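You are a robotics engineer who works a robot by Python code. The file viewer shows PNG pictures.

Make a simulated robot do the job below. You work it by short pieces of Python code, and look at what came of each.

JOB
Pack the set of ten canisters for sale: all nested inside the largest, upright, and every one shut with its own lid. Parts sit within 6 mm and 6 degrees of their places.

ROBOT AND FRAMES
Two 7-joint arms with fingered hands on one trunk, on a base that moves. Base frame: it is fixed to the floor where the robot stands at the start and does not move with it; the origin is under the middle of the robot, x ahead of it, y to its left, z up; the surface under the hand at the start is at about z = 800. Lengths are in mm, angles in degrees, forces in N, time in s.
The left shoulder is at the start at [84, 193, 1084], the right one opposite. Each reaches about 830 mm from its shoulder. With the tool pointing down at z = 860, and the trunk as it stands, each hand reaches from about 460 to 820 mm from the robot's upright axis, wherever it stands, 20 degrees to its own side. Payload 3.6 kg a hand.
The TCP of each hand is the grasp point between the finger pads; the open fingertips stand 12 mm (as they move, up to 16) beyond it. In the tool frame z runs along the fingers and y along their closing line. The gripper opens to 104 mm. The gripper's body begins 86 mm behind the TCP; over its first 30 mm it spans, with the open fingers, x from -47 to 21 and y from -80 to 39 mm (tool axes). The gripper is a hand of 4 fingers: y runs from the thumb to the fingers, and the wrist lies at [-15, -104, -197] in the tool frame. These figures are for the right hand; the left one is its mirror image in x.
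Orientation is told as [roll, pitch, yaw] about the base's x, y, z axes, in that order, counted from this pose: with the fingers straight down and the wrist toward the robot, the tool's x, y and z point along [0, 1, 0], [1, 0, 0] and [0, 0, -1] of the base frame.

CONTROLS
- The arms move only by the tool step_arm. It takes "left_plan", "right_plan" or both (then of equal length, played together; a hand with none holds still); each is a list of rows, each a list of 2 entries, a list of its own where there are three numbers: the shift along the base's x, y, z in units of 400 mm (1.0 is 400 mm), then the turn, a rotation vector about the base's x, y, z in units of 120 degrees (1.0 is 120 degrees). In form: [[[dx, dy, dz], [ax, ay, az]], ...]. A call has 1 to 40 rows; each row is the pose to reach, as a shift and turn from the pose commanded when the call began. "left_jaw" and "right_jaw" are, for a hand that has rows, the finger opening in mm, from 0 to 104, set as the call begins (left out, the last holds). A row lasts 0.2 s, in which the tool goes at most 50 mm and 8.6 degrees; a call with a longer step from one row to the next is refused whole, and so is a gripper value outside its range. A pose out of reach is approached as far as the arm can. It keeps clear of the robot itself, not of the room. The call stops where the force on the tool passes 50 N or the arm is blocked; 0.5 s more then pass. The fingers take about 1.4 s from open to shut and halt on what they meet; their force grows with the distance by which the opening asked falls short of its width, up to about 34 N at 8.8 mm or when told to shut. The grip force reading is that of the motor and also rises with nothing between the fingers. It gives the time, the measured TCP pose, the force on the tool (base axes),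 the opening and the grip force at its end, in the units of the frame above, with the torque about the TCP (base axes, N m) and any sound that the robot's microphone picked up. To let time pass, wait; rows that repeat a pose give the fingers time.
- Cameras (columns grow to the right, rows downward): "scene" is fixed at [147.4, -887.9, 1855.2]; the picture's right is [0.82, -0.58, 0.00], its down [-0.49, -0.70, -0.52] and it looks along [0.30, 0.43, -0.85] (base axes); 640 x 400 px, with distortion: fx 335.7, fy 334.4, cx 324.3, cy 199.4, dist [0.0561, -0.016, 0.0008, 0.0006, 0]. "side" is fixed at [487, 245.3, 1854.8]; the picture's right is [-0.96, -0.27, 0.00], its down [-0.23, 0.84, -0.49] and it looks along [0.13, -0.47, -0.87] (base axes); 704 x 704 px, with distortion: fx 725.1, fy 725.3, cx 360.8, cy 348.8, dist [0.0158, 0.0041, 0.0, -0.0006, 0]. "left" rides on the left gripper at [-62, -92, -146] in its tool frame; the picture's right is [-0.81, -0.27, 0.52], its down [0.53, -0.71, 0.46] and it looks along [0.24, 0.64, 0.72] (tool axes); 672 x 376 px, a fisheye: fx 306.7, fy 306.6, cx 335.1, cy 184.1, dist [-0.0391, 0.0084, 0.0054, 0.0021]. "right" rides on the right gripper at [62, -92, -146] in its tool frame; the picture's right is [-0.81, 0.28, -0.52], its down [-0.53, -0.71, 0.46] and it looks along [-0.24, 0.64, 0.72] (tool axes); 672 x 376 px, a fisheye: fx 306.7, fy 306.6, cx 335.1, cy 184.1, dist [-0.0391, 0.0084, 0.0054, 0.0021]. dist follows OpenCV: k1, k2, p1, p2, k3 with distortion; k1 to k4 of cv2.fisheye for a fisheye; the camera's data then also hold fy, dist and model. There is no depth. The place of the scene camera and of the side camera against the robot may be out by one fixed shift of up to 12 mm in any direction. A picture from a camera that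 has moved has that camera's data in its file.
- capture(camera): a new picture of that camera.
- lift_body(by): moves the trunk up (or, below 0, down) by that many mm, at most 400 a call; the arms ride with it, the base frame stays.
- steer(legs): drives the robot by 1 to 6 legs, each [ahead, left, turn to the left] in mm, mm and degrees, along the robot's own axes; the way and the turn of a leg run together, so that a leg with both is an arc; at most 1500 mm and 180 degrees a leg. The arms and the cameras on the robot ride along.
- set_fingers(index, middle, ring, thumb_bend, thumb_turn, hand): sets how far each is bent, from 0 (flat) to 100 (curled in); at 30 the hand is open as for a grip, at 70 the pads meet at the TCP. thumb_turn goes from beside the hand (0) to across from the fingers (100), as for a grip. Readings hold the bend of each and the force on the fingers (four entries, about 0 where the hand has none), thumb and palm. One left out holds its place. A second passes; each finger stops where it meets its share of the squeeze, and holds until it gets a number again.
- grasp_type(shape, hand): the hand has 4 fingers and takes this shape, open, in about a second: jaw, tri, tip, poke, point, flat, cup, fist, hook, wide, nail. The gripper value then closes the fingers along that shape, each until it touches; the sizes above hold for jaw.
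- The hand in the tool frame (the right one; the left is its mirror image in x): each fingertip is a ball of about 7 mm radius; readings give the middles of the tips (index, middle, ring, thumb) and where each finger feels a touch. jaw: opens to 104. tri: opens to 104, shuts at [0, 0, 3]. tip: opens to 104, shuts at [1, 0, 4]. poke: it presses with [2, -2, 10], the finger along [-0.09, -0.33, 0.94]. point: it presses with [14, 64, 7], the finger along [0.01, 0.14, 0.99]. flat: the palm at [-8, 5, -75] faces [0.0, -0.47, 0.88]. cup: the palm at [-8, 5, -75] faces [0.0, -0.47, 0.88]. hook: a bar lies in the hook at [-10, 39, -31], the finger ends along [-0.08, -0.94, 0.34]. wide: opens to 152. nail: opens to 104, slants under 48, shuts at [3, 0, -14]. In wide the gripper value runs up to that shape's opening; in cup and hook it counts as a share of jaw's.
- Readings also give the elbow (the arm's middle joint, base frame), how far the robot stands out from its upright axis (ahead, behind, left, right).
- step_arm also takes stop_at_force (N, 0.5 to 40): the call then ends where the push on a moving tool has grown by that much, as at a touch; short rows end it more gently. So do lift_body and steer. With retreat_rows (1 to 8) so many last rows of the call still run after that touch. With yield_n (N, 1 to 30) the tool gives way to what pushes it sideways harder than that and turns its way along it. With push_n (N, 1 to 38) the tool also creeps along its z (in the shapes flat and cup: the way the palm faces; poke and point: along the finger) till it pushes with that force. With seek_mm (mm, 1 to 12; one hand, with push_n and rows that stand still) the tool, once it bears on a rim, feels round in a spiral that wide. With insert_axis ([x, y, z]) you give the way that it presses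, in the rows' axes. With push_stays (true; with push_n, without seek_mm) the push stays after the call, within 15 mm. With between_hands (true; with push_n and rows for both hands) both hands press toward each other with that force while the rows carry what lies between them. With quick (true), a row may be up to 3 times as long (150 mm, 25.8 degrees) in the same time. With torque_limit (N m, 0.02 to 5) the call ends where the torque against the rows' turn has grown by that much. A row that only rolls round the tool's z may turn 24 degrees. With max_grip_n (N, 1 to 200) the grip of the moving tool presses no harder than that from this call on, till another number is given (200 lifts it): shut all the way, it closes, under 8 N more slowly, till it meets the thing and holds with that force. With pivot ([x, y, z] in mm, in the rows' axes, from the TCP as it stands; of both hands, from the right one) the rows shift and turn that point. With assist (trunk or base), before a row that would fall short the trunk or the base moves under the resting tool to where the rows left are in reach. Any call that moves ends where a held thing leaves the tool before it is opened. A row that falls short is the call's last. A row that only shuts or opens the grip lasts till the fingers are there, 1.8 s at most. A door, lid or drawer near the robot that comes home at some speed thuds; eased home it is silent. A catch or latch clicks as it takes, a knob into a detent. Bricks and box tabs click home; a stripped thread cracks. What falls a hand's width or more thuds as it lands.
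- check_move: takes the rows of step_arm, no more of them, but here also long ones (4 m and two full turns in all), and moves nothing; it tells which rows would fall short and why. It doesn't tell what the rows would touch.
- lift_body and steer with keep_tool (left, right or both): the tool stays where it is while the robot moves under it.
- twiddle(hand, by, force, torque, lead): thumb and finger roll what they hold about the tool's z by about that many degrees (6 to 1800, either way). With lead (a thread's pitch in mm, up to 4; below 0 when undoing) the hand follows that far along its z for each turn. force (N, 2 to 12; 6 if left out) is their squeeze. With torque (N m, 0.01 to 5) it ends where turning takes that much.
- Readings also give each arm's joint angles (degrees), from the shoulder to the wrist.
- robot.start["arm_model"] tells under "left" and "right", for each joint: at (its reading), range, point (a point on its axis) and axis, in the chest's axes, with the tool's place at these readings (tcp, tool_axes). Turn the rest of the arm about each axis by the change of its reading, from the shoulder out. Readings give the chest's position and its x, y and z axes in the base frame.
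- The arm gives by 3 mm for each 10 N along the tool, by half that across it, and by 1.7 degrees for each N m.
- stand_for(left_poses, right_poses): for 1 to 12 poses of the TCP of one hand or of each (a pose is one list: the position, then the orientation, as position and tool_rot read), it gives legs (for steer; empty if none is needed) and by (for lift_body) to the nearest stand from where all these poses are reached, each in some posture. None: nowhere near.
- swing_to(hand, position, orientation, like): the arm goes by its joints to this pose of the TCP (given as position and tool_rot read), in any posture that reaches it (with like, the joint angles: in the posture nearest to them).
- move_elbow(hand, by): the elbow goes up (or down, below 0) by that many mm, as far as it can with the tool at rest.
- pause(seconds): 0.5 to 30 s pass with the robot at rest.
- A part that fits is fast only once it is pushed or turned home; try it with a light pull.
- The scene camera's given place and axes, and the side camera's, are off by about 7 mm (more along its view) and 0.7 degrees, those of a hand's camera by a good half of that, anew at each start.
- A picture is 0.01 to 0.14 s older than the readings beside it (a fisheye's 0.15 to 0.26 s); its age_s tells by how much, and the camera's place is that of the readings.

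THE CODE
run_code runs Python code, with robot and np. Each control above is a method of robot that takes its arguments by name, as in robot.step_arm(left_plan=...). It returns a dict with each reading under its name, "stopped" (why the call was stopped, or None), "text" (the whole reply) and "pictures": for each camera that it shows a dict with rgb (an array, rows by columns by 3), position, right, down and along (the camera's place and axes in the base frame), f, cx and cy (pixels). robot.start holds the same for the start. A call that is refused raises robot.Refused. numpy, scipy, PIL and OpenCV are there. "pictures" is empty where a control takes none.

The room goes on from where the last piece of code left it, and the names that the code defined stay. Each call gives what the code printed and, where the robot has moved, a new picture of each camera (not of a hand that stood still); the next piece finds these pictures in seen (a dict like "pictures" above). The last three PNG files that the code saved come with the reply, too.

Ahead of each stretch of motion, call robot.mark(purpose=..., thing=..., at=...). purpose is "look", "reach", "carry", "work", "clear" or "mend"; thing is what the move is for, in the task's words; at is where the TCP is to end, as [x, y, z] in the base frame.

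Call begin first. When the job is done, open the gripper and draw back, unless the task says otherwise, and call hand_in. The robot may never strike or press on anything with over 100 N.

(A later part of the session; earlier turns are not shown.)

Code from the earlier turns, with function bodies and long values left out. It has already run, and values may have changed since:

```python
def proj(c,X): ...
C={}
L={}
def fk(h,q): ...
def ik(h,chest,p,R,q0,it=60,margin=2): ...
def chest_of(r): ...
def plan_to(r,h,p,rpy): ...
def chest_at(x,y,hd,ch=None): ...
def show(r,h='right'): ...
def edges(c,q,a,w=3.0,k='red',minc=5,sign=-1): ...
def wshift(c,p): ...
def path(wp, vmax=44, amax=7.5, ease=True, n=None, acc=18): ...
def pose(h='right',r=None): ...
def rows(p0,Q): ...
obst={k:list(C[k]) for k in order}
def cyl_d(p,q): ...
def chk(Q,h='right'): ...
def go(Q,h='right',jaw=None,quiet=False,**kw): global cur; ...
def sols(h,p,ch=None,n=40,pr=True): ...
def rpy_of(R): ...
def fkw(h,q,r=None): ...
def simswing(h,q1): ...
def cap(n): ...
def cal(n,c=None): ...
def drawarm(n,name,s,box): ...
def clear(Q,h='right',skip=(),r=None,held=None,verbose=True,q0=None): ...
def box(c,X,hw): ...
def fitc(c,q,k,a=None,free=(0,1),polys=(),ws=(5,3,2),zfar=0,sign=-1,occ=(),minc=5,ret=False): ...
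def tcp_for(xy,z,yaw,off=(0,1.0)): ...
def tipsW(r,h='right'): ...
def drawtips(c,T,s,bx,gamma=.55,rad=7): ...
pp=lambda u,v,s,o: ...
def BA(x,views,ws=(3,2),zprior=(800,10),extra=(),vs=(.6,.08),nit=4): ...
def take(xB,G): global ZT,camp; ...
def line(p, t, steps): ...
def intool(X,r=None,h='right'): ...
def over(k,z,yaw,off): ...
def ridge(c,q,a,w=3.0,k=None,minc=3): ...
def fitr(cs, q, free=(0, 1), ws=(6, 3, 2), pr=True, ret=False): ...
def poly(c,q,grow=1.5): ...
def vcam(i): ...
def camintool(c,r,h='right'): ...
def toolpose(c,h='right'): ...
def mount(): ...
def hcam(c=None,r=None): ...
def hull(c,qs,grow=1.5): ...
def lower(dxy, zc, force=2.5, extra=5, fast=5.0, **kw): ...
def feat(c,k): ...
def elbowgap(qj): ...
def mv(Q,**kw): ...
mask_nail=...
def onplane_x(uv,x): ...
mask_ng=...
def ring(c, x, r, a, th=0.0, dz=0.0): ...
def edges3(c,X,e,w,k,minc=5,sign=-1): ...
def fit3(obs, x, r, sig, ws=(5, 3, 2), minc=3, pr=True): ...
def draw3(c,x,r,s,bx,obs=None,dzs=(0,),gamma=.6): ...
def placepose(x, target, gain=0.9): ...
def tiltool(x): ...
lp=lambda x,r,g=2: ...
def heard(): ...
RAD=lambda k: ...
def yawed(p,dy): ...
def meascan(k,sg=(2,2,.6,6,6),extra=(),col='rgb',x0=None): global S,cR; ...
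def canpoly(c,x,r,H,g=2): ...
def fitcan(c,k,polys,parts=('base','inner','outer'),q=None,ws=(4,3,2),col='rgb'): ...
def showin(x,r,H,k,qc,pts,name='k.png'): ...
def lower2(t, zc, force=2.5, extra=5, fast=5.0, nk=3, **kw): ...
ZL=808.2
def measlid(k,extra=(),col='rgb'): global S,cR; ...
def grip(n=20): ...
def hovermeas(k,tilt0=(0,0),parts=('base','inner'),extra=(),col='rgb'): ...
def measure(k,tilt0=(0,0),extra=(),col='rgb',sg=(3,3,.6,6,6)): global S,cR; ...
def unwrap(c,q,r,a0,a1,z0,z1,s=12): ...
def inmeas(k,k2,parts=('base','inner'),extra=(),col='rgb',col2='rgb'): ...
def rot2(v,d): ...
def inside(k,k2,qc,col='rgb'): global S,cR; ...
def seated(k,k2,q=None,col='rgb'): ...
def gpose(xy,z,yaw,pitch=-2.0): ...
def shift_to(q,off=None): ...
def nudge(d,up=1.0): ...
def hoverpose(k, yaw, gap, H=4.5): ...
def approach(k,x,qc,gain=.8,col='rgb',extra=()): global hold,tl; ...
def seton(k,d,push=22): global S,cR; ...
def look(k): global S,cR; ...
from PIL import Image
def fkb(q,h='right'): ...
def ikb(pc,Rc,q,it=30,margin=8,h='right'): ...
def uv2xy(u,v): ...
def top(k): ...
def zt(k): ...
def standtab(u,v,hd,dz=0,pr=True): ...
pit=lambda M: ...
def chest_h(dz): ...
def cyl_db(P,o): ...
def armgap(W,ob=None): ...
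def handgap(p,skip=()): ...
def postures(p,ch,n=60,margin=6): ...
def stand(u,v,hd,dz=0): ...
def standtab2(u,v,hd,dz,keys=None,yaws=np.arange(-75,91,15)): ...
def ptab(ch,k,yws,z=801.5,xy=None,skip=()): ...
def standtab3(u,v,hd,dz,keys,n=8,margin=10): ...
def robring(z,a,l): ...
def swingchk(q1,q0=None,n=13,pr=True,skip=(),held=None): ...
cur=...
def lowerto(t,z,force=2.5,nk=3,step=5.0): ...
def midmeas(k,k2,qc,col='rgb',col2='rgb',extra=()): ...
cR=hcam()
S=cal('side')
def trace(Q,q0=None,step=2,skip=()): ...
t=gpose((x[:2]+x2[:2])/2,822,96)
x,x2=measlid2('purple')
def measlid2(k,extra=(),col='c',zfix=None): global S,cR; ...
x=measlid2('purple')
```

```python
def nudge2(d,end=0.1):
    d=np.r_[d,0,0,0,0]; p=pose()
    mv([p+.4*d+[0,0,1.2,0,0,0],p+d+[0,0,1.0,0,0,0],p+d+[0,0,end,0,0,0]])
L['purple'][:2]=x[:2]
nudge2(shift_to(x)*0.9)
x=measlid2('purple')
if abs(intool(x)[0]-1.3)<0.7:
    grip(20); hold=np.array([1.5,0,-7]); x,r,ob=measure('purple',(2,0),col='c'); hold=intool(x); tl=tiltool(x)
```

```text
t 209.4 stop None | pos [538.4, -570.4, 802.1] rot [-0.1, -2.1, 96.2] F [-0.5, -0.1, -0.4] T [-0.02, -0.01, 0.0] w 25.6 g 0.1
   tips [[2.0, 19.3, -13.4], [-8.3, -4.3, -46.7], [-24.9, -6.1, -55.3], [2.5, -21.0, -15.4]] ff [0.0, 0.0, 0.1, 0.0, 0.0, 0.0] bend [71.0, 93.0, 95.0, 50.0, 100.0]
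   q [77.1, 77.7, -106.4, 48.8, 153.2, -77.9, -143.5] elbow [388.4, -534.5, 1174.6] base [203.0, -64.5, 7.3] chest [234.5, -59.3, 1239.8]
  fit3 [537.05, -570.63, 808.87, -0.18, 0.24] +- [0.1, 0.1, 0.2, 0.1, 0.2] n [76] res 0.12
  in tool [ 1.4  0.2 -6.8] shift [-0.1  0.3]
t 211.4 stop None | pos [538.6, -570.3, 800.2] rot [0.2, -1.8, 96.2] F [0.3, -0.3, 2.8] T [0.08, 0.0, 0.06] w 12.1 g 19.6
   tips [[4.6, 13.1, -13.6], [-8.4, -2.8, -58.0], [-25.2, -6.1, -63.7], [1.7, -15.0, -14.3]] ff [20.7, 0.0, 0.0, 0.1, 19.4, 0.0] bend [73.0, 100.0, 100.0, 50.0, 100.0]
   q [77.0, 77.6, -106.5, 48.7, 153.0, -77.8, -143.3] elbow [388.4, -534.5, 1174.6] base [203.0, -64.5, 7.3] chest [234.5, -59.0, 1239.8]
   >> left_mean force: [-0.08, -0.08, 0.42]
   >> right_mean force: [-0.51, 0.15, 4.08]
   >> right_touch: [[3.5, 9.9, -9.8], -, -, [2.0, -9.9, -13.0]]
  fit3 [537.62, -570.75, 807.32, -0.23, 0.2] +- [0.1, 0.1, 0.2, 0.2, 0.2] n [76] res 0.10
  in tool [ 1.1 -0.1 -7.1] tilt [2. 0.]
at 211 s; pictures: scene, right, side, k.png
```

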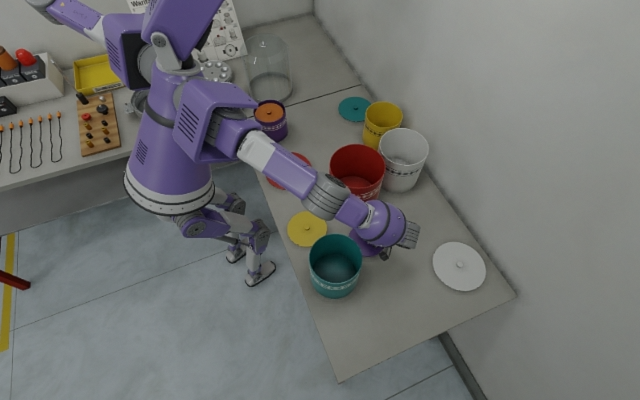

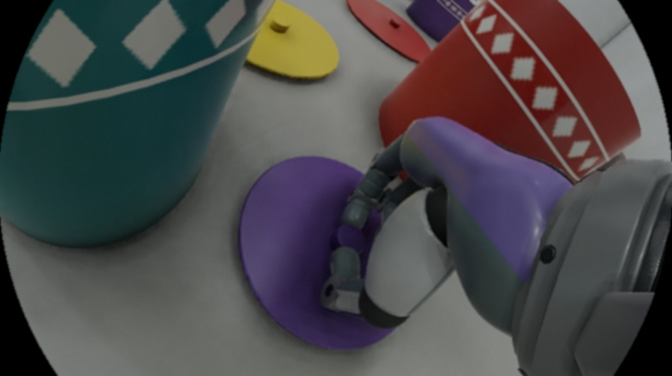

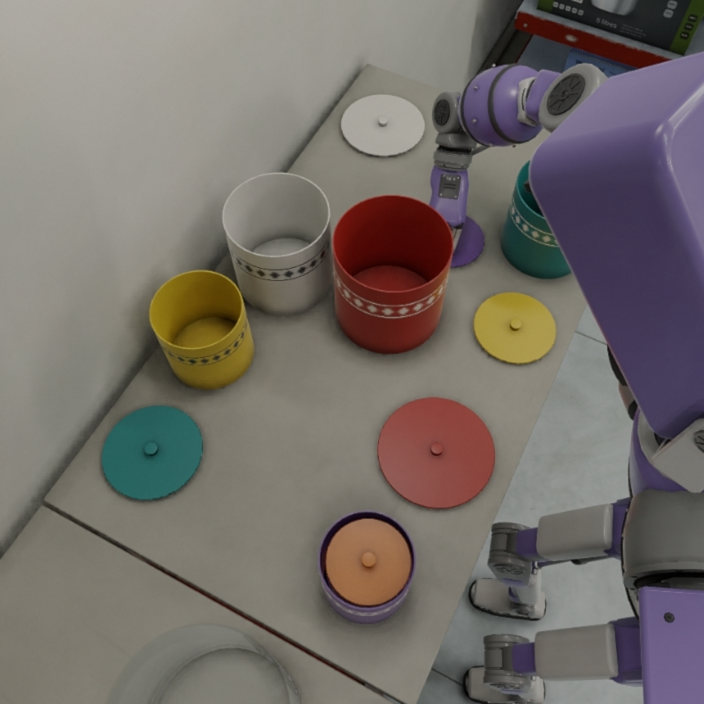

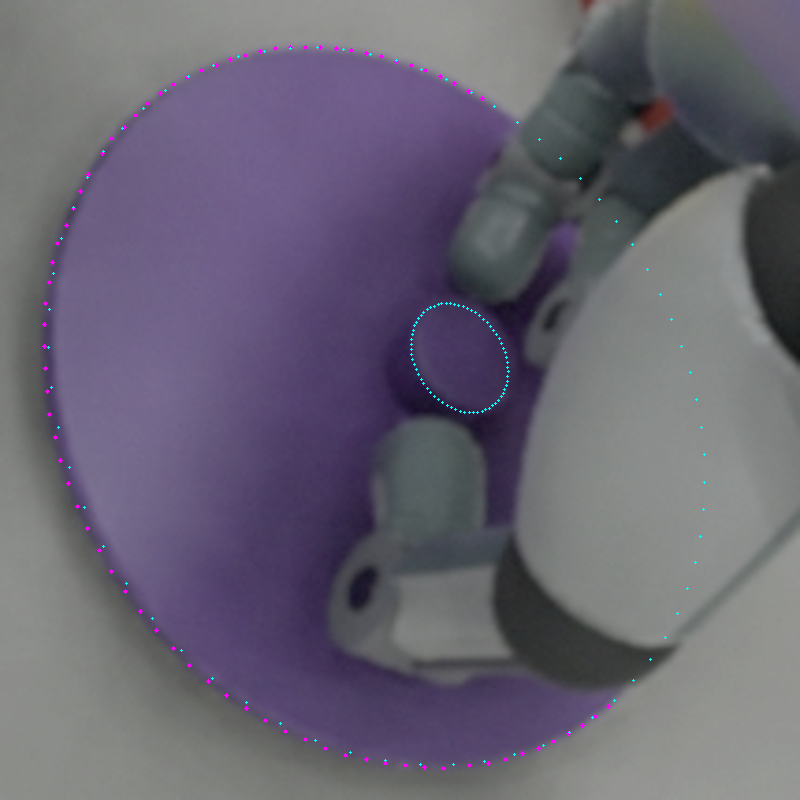

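```python
t=hoverpose('purple',35,30); p=pose(); print(t)
Q=path([p,p+[-1,-4,60,0,0,0],p+[0,-6,160,0,0,0],np.r_[570,-520,1022,0,-2,92],np.r_[635,-270,1028,0,-2,73],np.r_[595,-60,992,0,-2,50],np.r_[t[:3]+[8,-10,8],t[3:]+[0,0,2]],t])
clear(Q,held=(63,-2)); trace(np.vstack([Q,[t-[0,0,32,0,0,0]]]),skip=['purple']); chk(np.vstack([Q,[t-[0,0,32,0,0,0]]]))
```

```text
[526.9  39.7 947.9   0.   -2.   35. ]
rows 22 ikerr 0.2 {'hand': (33, 'purple', 21), 'fore': (67, 'teal', 0), 'upper': (121, 'red', 21), 'held': (24, 'red', 5)} q [ 93.  21. -95. 135.  30. -91.  84.] elbow [ 570. -297. 1131.]
0 [ 538 -572  818    0   -2   96] q [  80   80 -106   52  150  -78 -141] elb [ 380 -540 1184] e 0.0 arm 67 hand (39, 'red')
2 [ 538 -575  896    0   -2   96] q [  91   90 -101   63  139  -85 -130] elb [ 340 -554 1218] e 0.0 arm 122 hand (43, 'red')
4 [ 543 -570  980    0   -2   96] q [  99   96  -91   71  131  -95 -117] elb [ 312 -559 1233] e 0.0 arm 179 hand (54, 'red')
6 [ 575 -508 1023    0   -2   91] q [103  97 -85  84 130 -91 -98] elb [ 309 -559 1236] e 0.0 arm 207 hand (45, 'red')
8 [ 604 -427 1026    0   -2   85] q [103  95 -85  97 129 -79 -81] elb [ 322 -558 1235] e 0.0 arm 184 hand (44, 'red')
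10 [ 627 -344 1028    0   -2   79] q [104  90 -84 108 123 -67 -62] elb [ 348 -553 1231] e 0.0 arm 175 hand (45, 'red')
12 [ 635 -259 1028    0   -2   72] q [104  83 -84 118 110 -56 -36] elb [ 383 -543 1227] e 0.1 arm 170 hand (56, 'red')
14 [ 625 -174 1018    0   -2   63] q [105  74 -87 129  87 -50  -2] elb [ 429 -522 1220] e 0.1 arm 162 hand (108, 'red')
16 [ 605  -93 1000    0   -2   54] q [104  59 -89 135  60 -55  37] elb [ 492 -475 1206] e 0.2 arm 149 hand (181, 'red')
18 [572 -17 979   0  -2  44] q [ 99  40 -91 138  41 -73  66] elb [ 550 -392 1174] e 0.1 arm 118 hand (148, 'jar')
20 [534  31 955   0  -2  37] q [ 94  24 -94 136  32 -88  82] elb [ 570 -313 1139] e 0.0 arm 83 hand (116, 'jar')
22 [527  40 916   0  -2  35] q [ 89  22 -99 133  24 -88  85] elb [ 563 -300 1114] e 0.0 arm 60 hand (112, 'jar')
check: every row is in reach
at 211 s; pictures: scene, side
```

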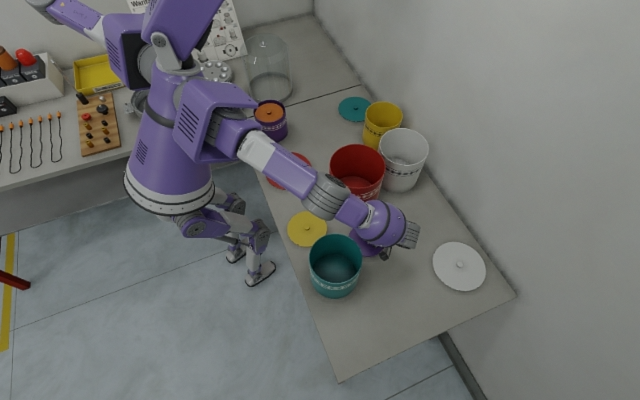

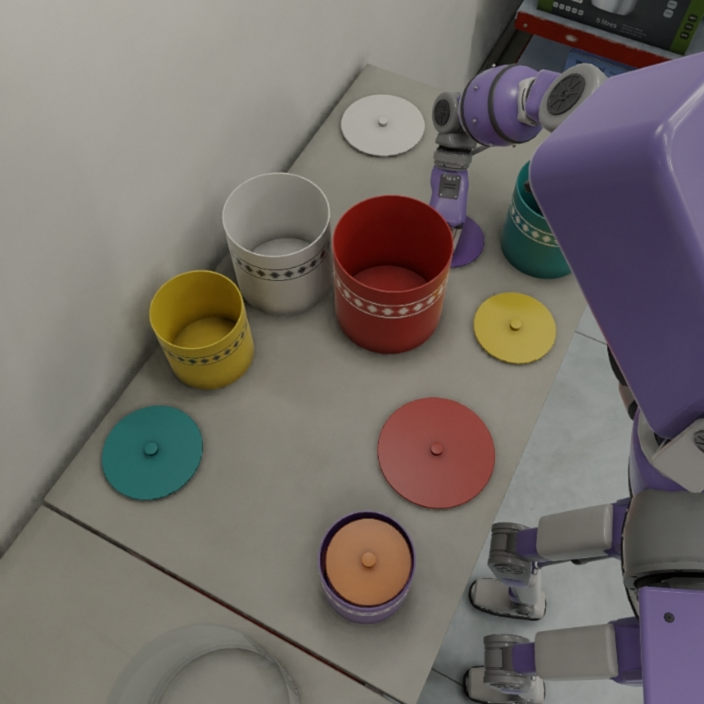

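```python
robot.mark(purpose='carry',thing='purple lid onto the purple canister',at=[float(t[0]),float(t[1]),float(C['purple'][2]-4)])
Q=path([p,p+[-1,-4,60,0,0,0],p+[0,-8,172,0,0,0],np.r_[570,-522,1028,0,-2,92],np.r_[635,-270,1030,0,-2,73],np.r_[595,-60,992,0,-2,50],np.r_[t[:3]+[8,-10,8],t[3:]+[0,0,2]],t])
clear(Q,held=(63,-2)); mv(Q)
x,qc=hovermeas('purple',tl,col='c')
```

```text
rows 22 ikerr 0.2 {'hand': (33, 'purple', 21), 'fore': (67, 'teal', 0), 'upper': (121, 'red', 21), 'held': (29, 'red', 5)} q [ 93.  21. -95. 135.  30. -91.  84.] elbow [ 570. -297. 1131.]
t 216.3 stop None | pos [527.9, 39.5, 949.0] rot [0.0, -2.2, 34.8] F [0.2, -0.4, 0.7] T [-0.04, -0.02, 0.0] w 11.7 g 19.9
   tips [[4.6, 13.1, -13.6], [-9.1, -3.1, -58.9], [-25.3, -4.2, -66.1], [3.6, -15.2, -15.3]] ff [16.9, 0.0, 0.0, 0.0, 16.9, 0.0] bend [73.0, 100.0, 100.0, 50.0, 100.0]
   q [88.8, 22.0, -92.3, 135.2, 28.2, -92.5, 81.4] elbow [561.7, -301.7, 1114.2] base [203.0, -64.5, 7.3] chest [233.6, -59.1, 1241.2]
   >> right_touch: [[1.9, 8.6, -12.0], -, -, [2.6, -9.8, -12.8]]
  fit3 [526.34, 40.64, 955.15, 1.25, 1.67] +- [0.1, 0.1, 0.2, 0.2, 0.2] n [76] res 0.11
  in tool [ 1.8 -0.4 -6.2] tilt [2.9 2. ]
  can purple [527.21, 42.15, 920.47] n [23, 16] res [-0.07, 0.09]
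  can purple [527.14, 42.22, 920.47] n [24] res [-0.02]
  can purple [527.4, 41.78, 920.47] n [18] res [0.14]
  lid-can [-0.9 -1.5] height over rim 34.7
at 216 s; pictures: scene, right, side, k.png
```

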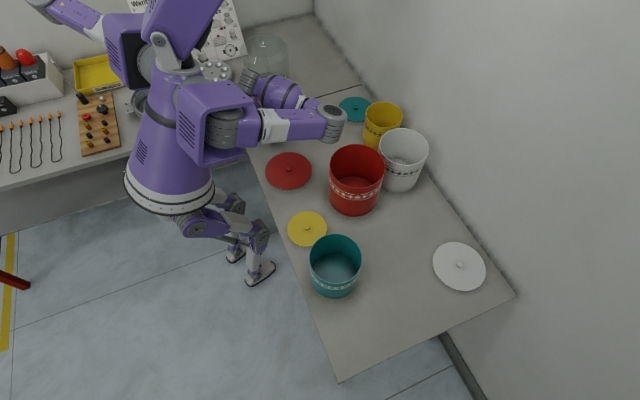

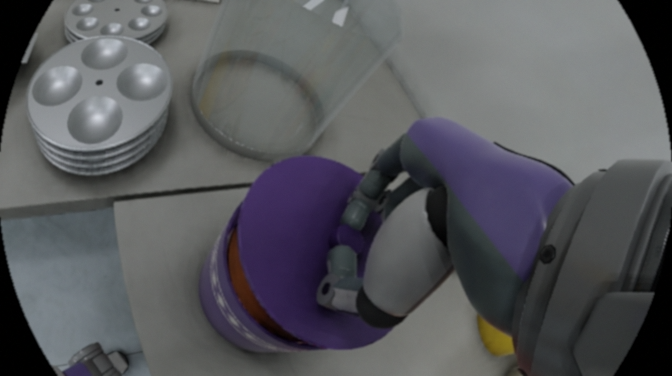

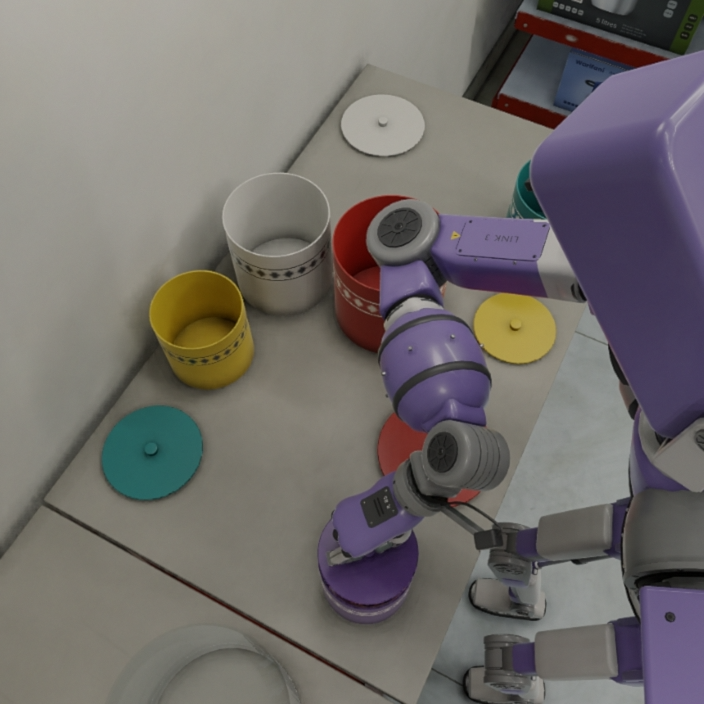

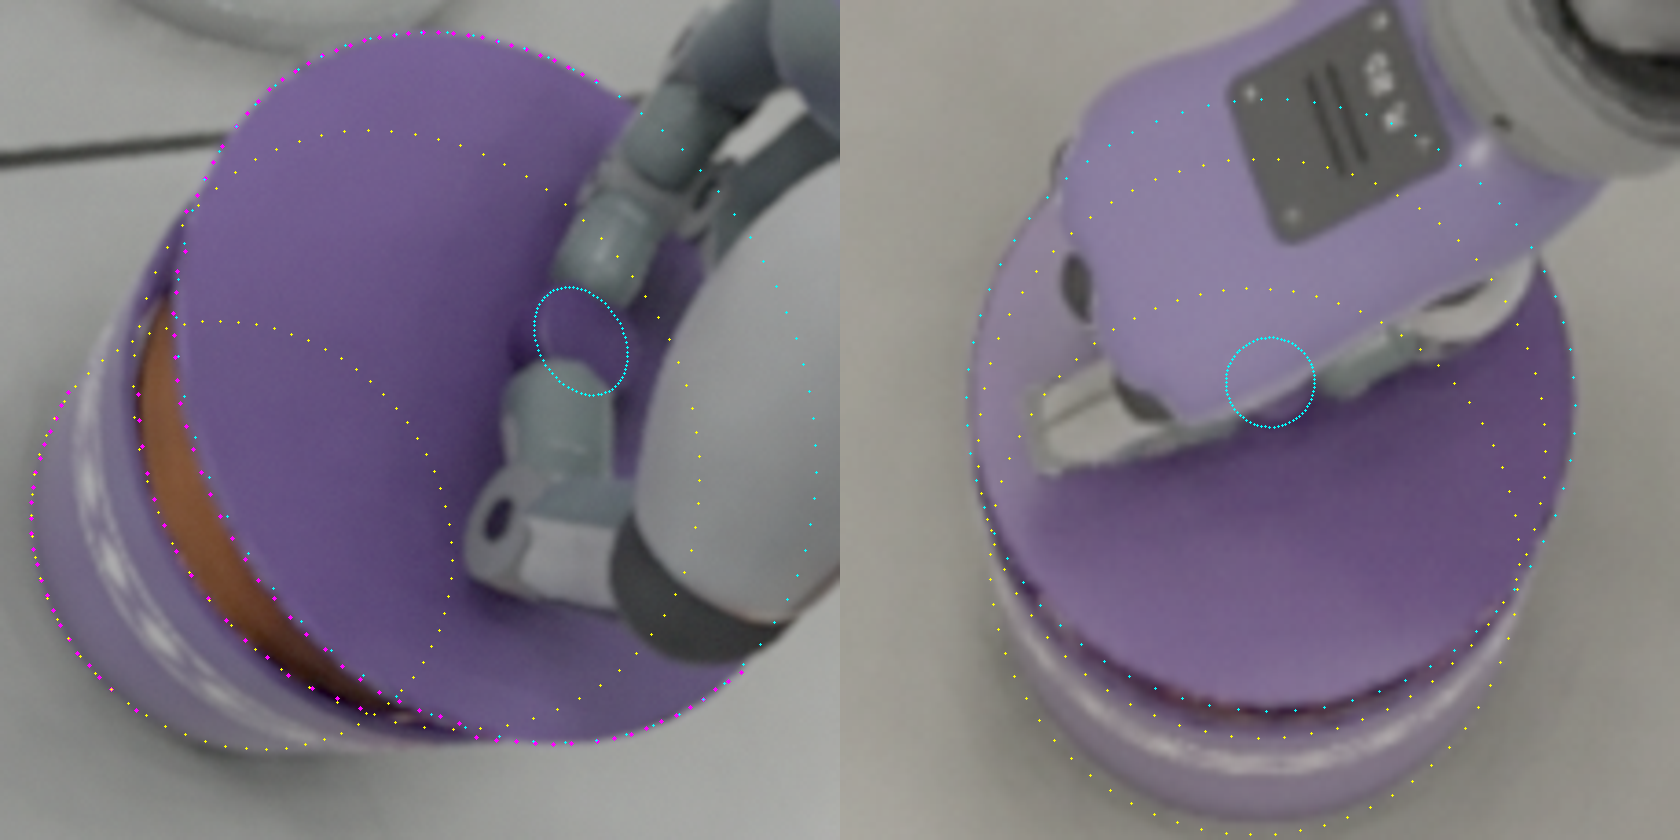

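```python
x,qc=approach('purple',x,qc,col='c')
q2,_=fitcan(cR,'purple',mask_ng+[lp(x,RAD('purple'),3)],('base',),q=qc,col='rgb'); print(elbowgap(cur['right_joint angles']))
```

```text
t 217.5 stop None | pos [529.1, 41.4, 922.0] rot [-1.5, -2.7, 34.9] F [0.1, -0.4, -0.1] T [0.03, 0.0, -0.03] w 11.7 g 19.9
   tips [[4.6, 13.1, -13.6], [-9.1, -3.1, -58.9], [-25.3, -4.2, -66.1], [3.6, -15.2, -15.3]] ff [16.8, 0.1, 0.0, 0.0, 16.7, 0.0] bend [73.0, 100.0, 100.0, 50.0, 100.0]
   q [86.3, 21.1, -95.7, 132.5, 22.9, -91.3, 81.1] elbow [557.4, -294.7, 1101.7] base [203.0, -64.5, 7.3] chest [233.6, -59.1, 1241.2]
   >> right_touch: [[2.7, 9.4, -11.7], -, -, [3.0, -9.7, -12.7]]
  fit3 [527.35, 42.49, 928.52, 0.66, 1.33] +- [0.1, 0.1, 0.2, 0.2, 0.2] n [75] res 0.17
  in tool [ 1.7 -0.5 -6.6] tilt [3.4 2.8]
  can purple [526.54, 40.0, 920.47] n [24] res [0.04]
lid-can [0.8 2.5] by grip [0.9 2.6] 8.0
  can purple [525.87, 39.77, 920.47] n [37] res [0.03]
((44, 'red'), np.float64(1029.5796217379432))
at 218 s; pictures: scene, right, side, k.png
```

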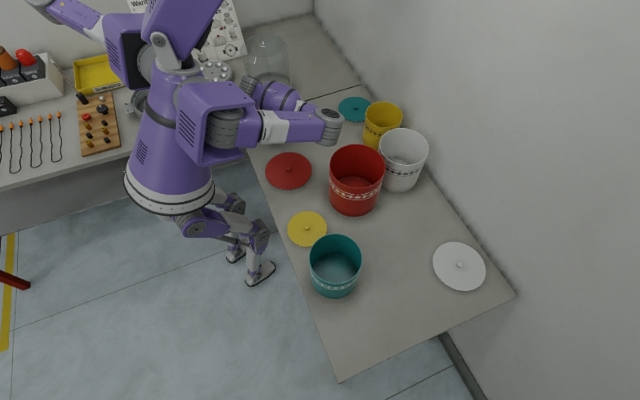

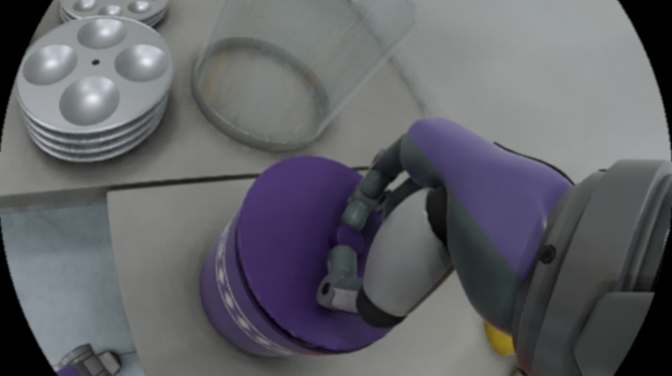

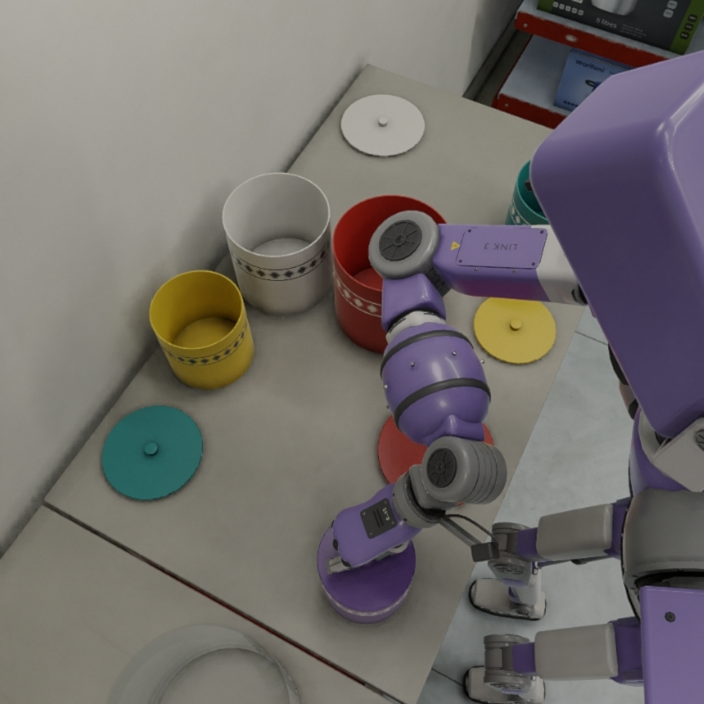

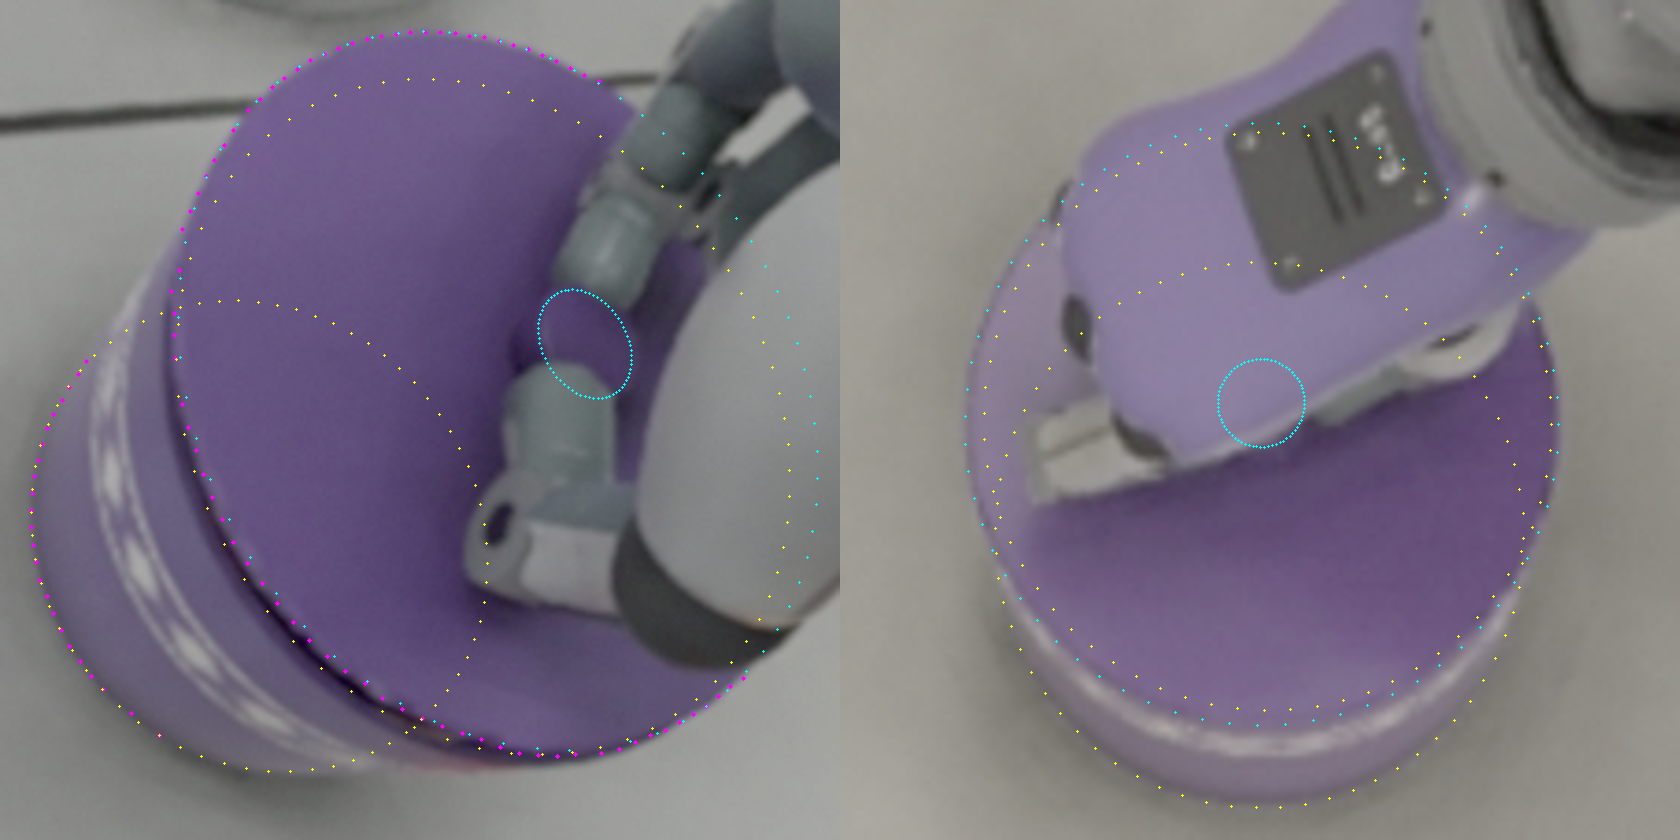

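```python
hold=intool(x); tl=tiltool(x); C['purple'][:2]=qc[:2]
ok=seton('purple',np.array([-1.0,-2.5])); print('snap',ok)
```

```text
t 219.5 stop stopped in row 8 (right hand): the force on the tool changed by as much as was asked; the commanded pose now lies on the row's line, as far along as the tool got | pos [526.9, 38.9, 916.6] rot [-1.5, -2.7, 34.9] F [0.1, 1.4, 0.6] T [0.01, 0.01, -0.04] w 11.8 g 20.3
   tips [[2.9, 13.5, -13.9], [-9.1, -3.1, -58.9], [-25.3, -4.2, -66.1], [2.0, -16.0, -14.8]] ff [18.7, 0.0, 0.0, 0.1, 17.9, 0.0] bend [73.0, 100.0, 100.0, 50.0, 100.0]
   q [86.4, 21.4, -96.9, 132.8, 22.1, -90.9, 81.9] elbow [556.6, -296.7, 1100.3] base [202.9, -64.5, 7.3] chest [233.8, -59.0, 1240.7]
   >> right_touch: [[1.3, 8.6, -10.9], -, -, [2.7, -9.8, -12.7]]
  lid top over rim at touch 2.7
t 220.7 stop None | pos [528.0, 39.5, 913.1] rot [-1.3, -3.1, 34.9] F [-0.5, -4.3, 21.6] T [0.05, 0.12, 0.0] w 14.0 g 19.8
   tips [[2.9, 13.9, -13.8], [-9.1, -3.1, -58.9], [-25.3, -4.2, -66.1], [1.9, -14.9, -15.7]] ff [25.8, 0.0, 0.0, 0.0, 32.3, 0.0] bend [74.0, 100.0, 100.0, 50.0, 100.0]
   q [85.7, 21.6, -97.1, 132.5, 21.0, -90.3, 81.8] elbow [557.4, -300.7, 1096.6] base [202.9, -64.5, 7.3] chest [233.3, -59.8, 1241.2]
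   >> left_mean force: [-0.24, 0.36, -0.11]
   >> right_mean force: [0.28, -2.77, 15.29]
   >> right_touch: [[2.4, 9.7, -10.2], -, -, [2.4, -11.3, -10.5]]
   >> heard: snap
snap True
at 221 s; pictures: scene, right, side, k.png
```

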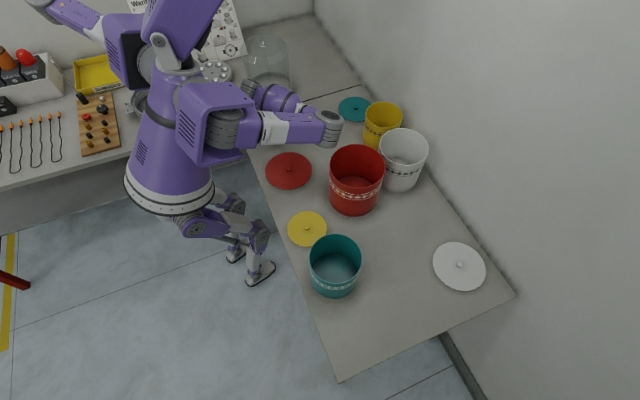

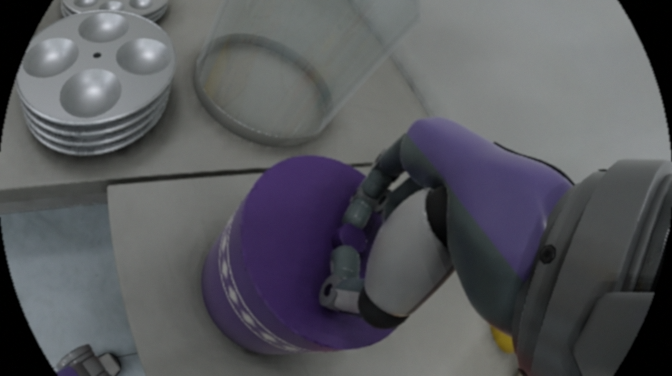

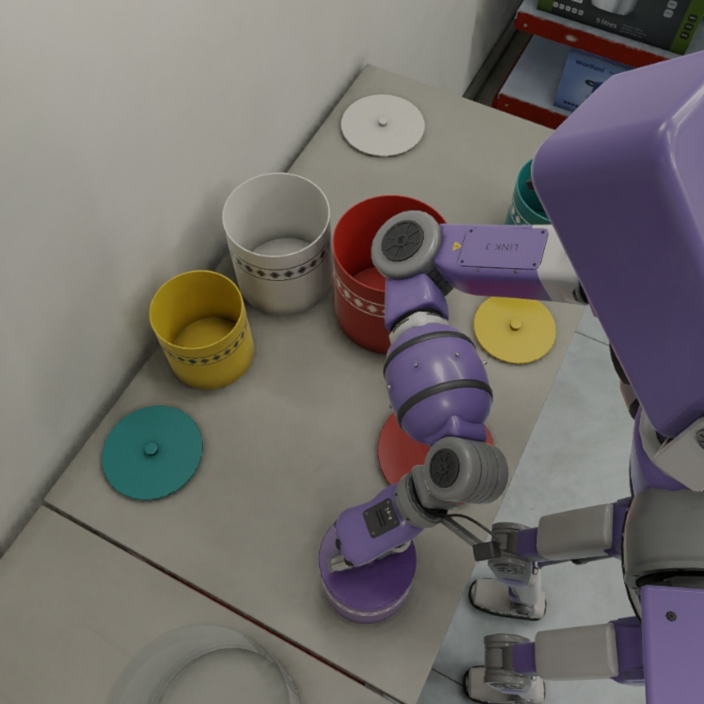

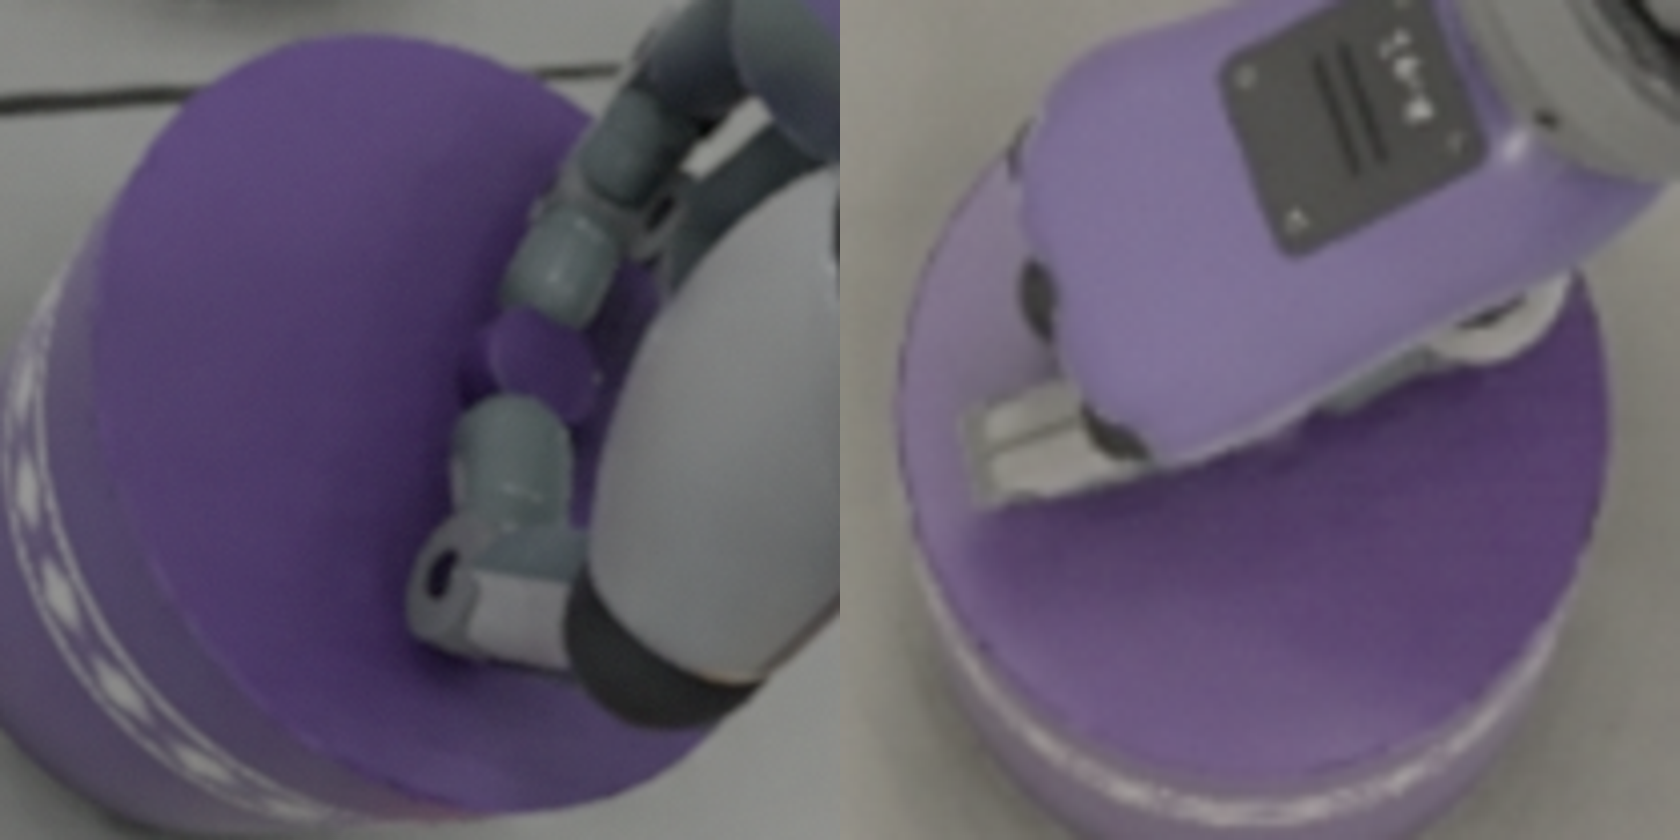

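```python
p=pose(); yaw_pick=p[5]
robot.mark(purpose='carry',thing='shut purple canister into the yellow canister',at=[866.,-243.,918.])
mv([p+[0,0,d,0,0,0] for d in (6,12,18,24,28,28)])
x,r,H,b,ob=meascan('purple',col='c')
Image.fromarray(cR['rgb']).resize((1344,752),Image.LANCZOS).save('k.png')
hold=intool(x); tl=tiltool(x); p=pose(); obst.pop('purple',None)
for yw in (0,15,25):
    t=hoverpose('yellow',yw,24,H=H)
    Q=path([p,np.r_[p[:2]+[40,-25],990,yawed(p,-2)],np.r_[720,-120,1068,(p[3:]+t[3:])/2],np.r_[t[:2]+[-25,20],1079,t[3:]],t],acc=12,vmax=40)
    Qa=np.vstack([Q,[t-[0,0,d,0,0,0] for d in (50,100,156)]]); print(yw); clear(Q,held=(63,114)); trace(Qa,step=4,skip=['yellow']); chk(Qa)
```

```text
t 222.1 stop None | pos [526.4, 38.4, 933.2] rot [-2.0, -2.7, 34.8] F [0.5, -0.4, -4.8] T [-0.02, -0.01, 0.01] w 11.4 g 19.8
   tips [[2.6, 12.4, -13.3], [-9.1, -3.1, -58.9], [-25.3, -4.2, -66.1], [2.1, -15.3, -14.5]] ff [16.6, 0.1, 0.0, 0.1, 16.5, 0.0] bend [73.0, 100.0, 100.0, 50.0, 100.0]
   q [87.2, 20.7, -94.4, 134.2, 24.6, -93.8, 81.1] elbow [559.6, -294.2, 1107.4] base [203.0, -64.5, 7.3] chest [235.0, -59.5, 1240.4]
   >> right_touch: [[2.1, 9.5, -10.9], -, -, [2.1, -9.6, -13.1]]
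  fit3 [524.83, 39.09, 939.11, 0.14, 0.27] +- [0.1, 0.1, 0.1, 0.1, 0.0] n [68, 41] res 0.14
  in tool [ 1.3 -0.6 -6. ] tilt [2.8 2.3] bottom [524.3  39.4 819.9]
0
rows 16 ikerr 0.2 {'hand': (113, 'jar', 0), 'fore': (57, 'red', 0), 'upper': (108, 'red', 0), 'held': (23, 'yellow', 15)} q [104.  48. -72.  87.  55. -75.  45.] elbow [ 532. -430. 1211.]
0 [532  35 943  -2  -3  35] q [ 88  21 -93 135  26 -94  81] elb [ 563 -298 1111] e 0.2 arm 57 hand (113, 'jar')
4 [ 612  -23 1024   -2   -3   29] q [ 98  35 -80 134  44 -90  72] elb [ 561 -368 1172] e 0.0 arm 116 hand (164, 'jar')
8 [ 718 -118 1068   -2   -3   18] q [102  48 -73 121  54 -83  59] elb [ 530 -432 1203] e 0.0 arm 146 hand (211, 'red')
12 [ 828 -212 1079   -2   -3    1] q [104  49 -72  98  53 -80  53] elb [ 529 -435 1211] e 0.0 arm 155 hand (168, 'white')
16 [ 867 -244 1025   -2   -3    0] q [ 99  48 -74  87  51 -70  48] elb [ 529 -432 1191] e 0.0 arm 135 hand (115, 'white')
18 [ 867 -244  919   -2   -3    0] q [ 89  46 -77  82  43 -58  53] elb [ 524 -424 1148] e 0.0 arm 73 hand (67, 'white')
check: every row is in reach
15
rows 16 ikerr 0.2 {'hand': (113, 'jar', 0), 'fore': (57, 'red', 0), 'upper': (108, 'red', 0), 'held': (23, 'yellow', 15)} q [104.  50. -71.  85.  64. -67.  27.] elbow [ 525. -440. 1211.]
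0 [532  35 943  -2  -3  35] q [ 88  21 -93 135  26 -94  81] elb [ 563 -298 1111] e 0.2 arm 57 hand (113, 'jar')
4 [ 612  -23 1024   -2   -3   31] q [ 98  36 -80 134  45 -89  70] elb [ 560 -371 1173] e 0.0 arm 116 hand (163, 'jar')
8 [ 718 -118 1068   -2   -3   25] q [102  50 -73 121  57 -77  51] elb [ 524 -441 1204] e 0.0 arm 148 hand (207, 'red')
12 [ 828 -212 1079   -2   -3   15] q [104  52 -72  96  61 -71  36] elb [ 519 -448 1212] e 0.0 arm 156 hand (166, 'white')
16 [ 867 -243 1025   -2   -3   15] q [ 99  51 -73  85  61 -61  28] elb [ 521 -442 1191] e 0.0 arm 135 hand (108, 'white')
18 [ 867 -243  919   -2   -3   15] q [ 89  48 -76  80  54 -49  32] elb [ 517 -434 1150] e 0.0 arm 73 hand (59, 'white')
check: every row is in reach
25
rows 16 ikerr 0.2 {'hand': (113, 'jar', 0), 'fore': (57, 'red', 0), 'upper': (108, 'red', 0), 'held': (23, 'yellow', 15)} q [104.  51. -71.  82.  73. -63.  12.] elbow [ 523. -443. 1211.]
0 [532  35 943  -2  -3  34] q [ 88  21 -93 135  26 -94  81] elb [ 563 -298 1111] e 0.2 arm 57 hand (113, 'jar')
4 [ 612  -23 1024   -2   -3   32] q [ 98  36 -80 134  45 -88  69] elb [ 559 -373 1173] e 0.0 arm 117 hand (162, 'jar')
8 [ 718 -118 1068   -2   -3   30] q [102  52 -73 120  60 -74  45] elb [ 520 -446 1205] e 0.0 arm 149 hand (204, 'red')
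12 [ 829 -212 1079   -2   -3   25] q [103  53 -71  94  69 -66  23] elb [ 515 -453 1212] e 0.0 arm 156 hand (162, 'white')
16 [ 867 -243 1025   -2   -3   25] q [ 99  51 -72  82  70 -57  13] elb [ 519 -445 1192] e 0.0 arm 136 hand (103, 'white')
18 [ 867 -243  919   -2   -3   25] q [ 89  49 -75  77  65 -45  14] elb [ 516 -435 1151] e 0.0 arm 73 hand (55, 'white')
check: every row is in reach
at 222 s; pictures: scene, right, side, k.png
```

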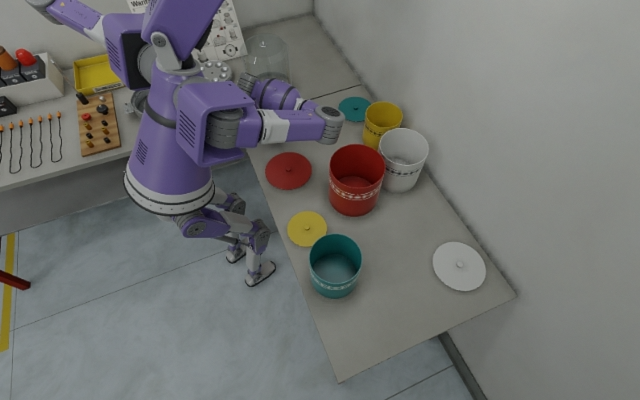

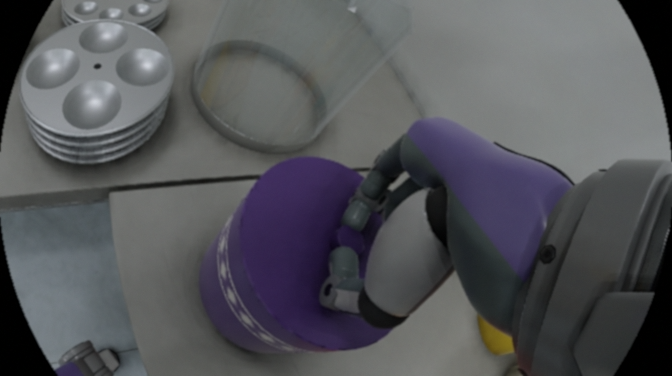

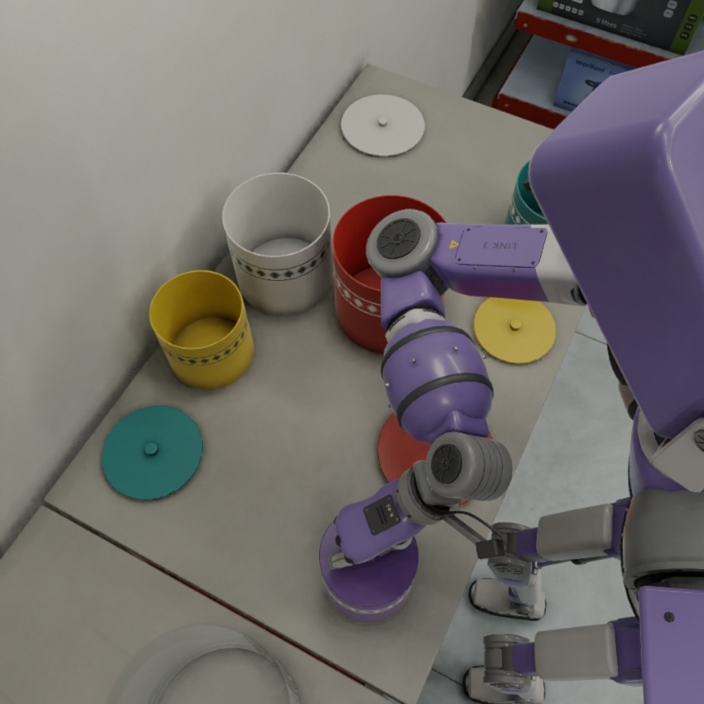

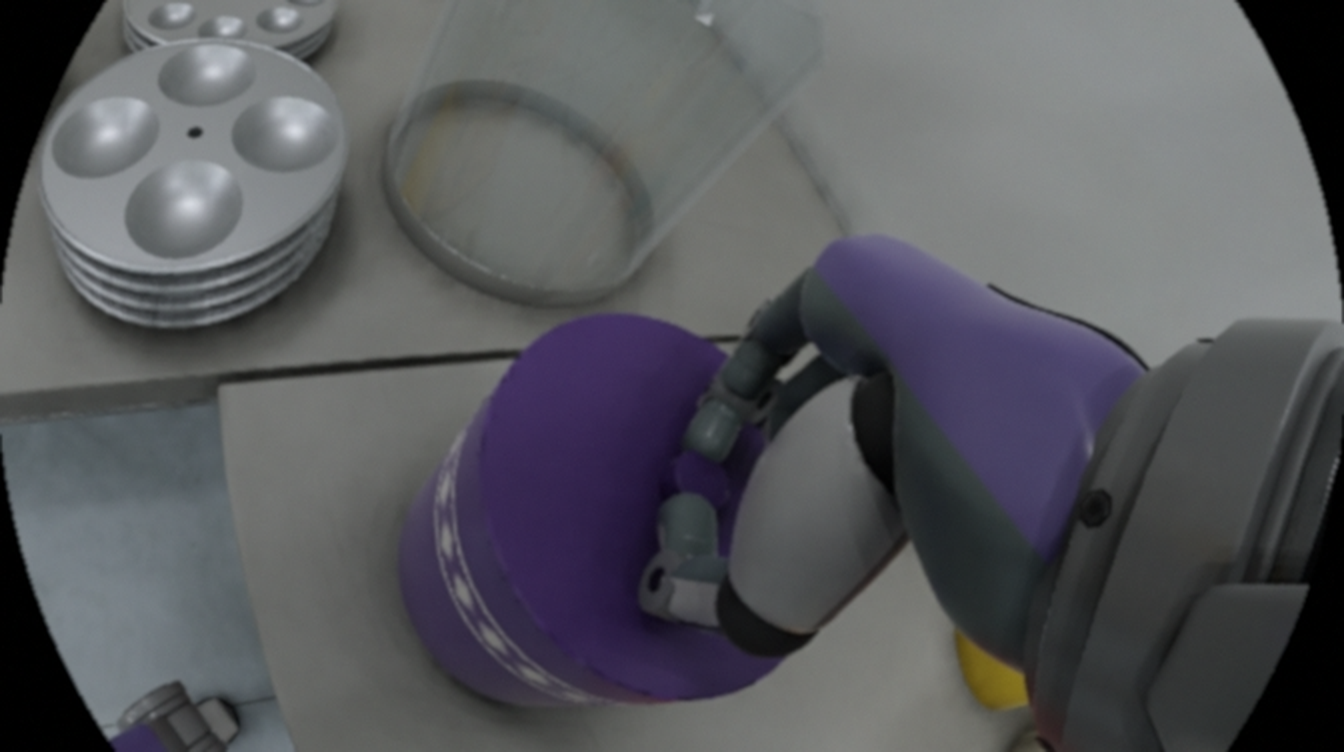

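```python
t=hoverpose('yellow',15,24,H=H)
Q=path([p,np.r_[p[:2]+[40,-25],990,yawed(p,-2)],np.r_[720,-120,1070,(p[3:]+t[3:])/2],np.r_[t[:2]+[-25,20],1080,t[3:]],t],acc=12,vmax=40)
mv(Q); x,H,qc=inmeas('purple','yellow',col='c',col2='rgb')
```

```text
t 225.9 stop None | pos [868.5, -244.1, 1073.6] rot [-2.1, -2.5, 15.1] F [-0.2, 0.0, -4.9] T [-0.01, 0.01, 0.01] w 11.1 g 19.7
   tips [[2.6, 12.4, -13.3], [-9.1, -3.1, -58.9], [-25.3, -4.2, -66.1], [2.6, -14.9, -14.3]] ff [16.5, 0.0, 0.0, 0.0, 16.6, 0.0] bend [73.0, 100.0, 100.0, 50.0, 100.0]
   q [103.5, 50.2, -70.7, 84.3, 64.7, -67.1, 26.0] elbow [524.6, -439.0, 1211.8] base [203.0, -64.5, 7.3] chest [234.7, -58.8, 1239.4]
   >> right_touch: [[1.5, 8.2, -10.7], -, -, [1.5, -9.6, -12.9]]
  fit3 [867.05, -242.79, 1079.13, 1.0, 0.83] +- [0.1, 0.1, 0.1, 0.1, 0.1] n [62, 50] res 0.13
  in tool [ 1.4 -0.8 -5.6] tilt [3.  3.3] bottom [ 865.3 -240.7  959.9]
  can yellow [866.42, -241.37, 937.41] n [37, 33] res [0.13, -0.1]
  can yellow [866.54, -241.52, 937.41] n [37] res [0.0]
  can yellow [866.3, -241.35, 937.41] n [32] res [-0.01]
  bottom-can [-1.1  0.7] gap 22.5
at 227 s; pictures: scene, right, side, k.png
```

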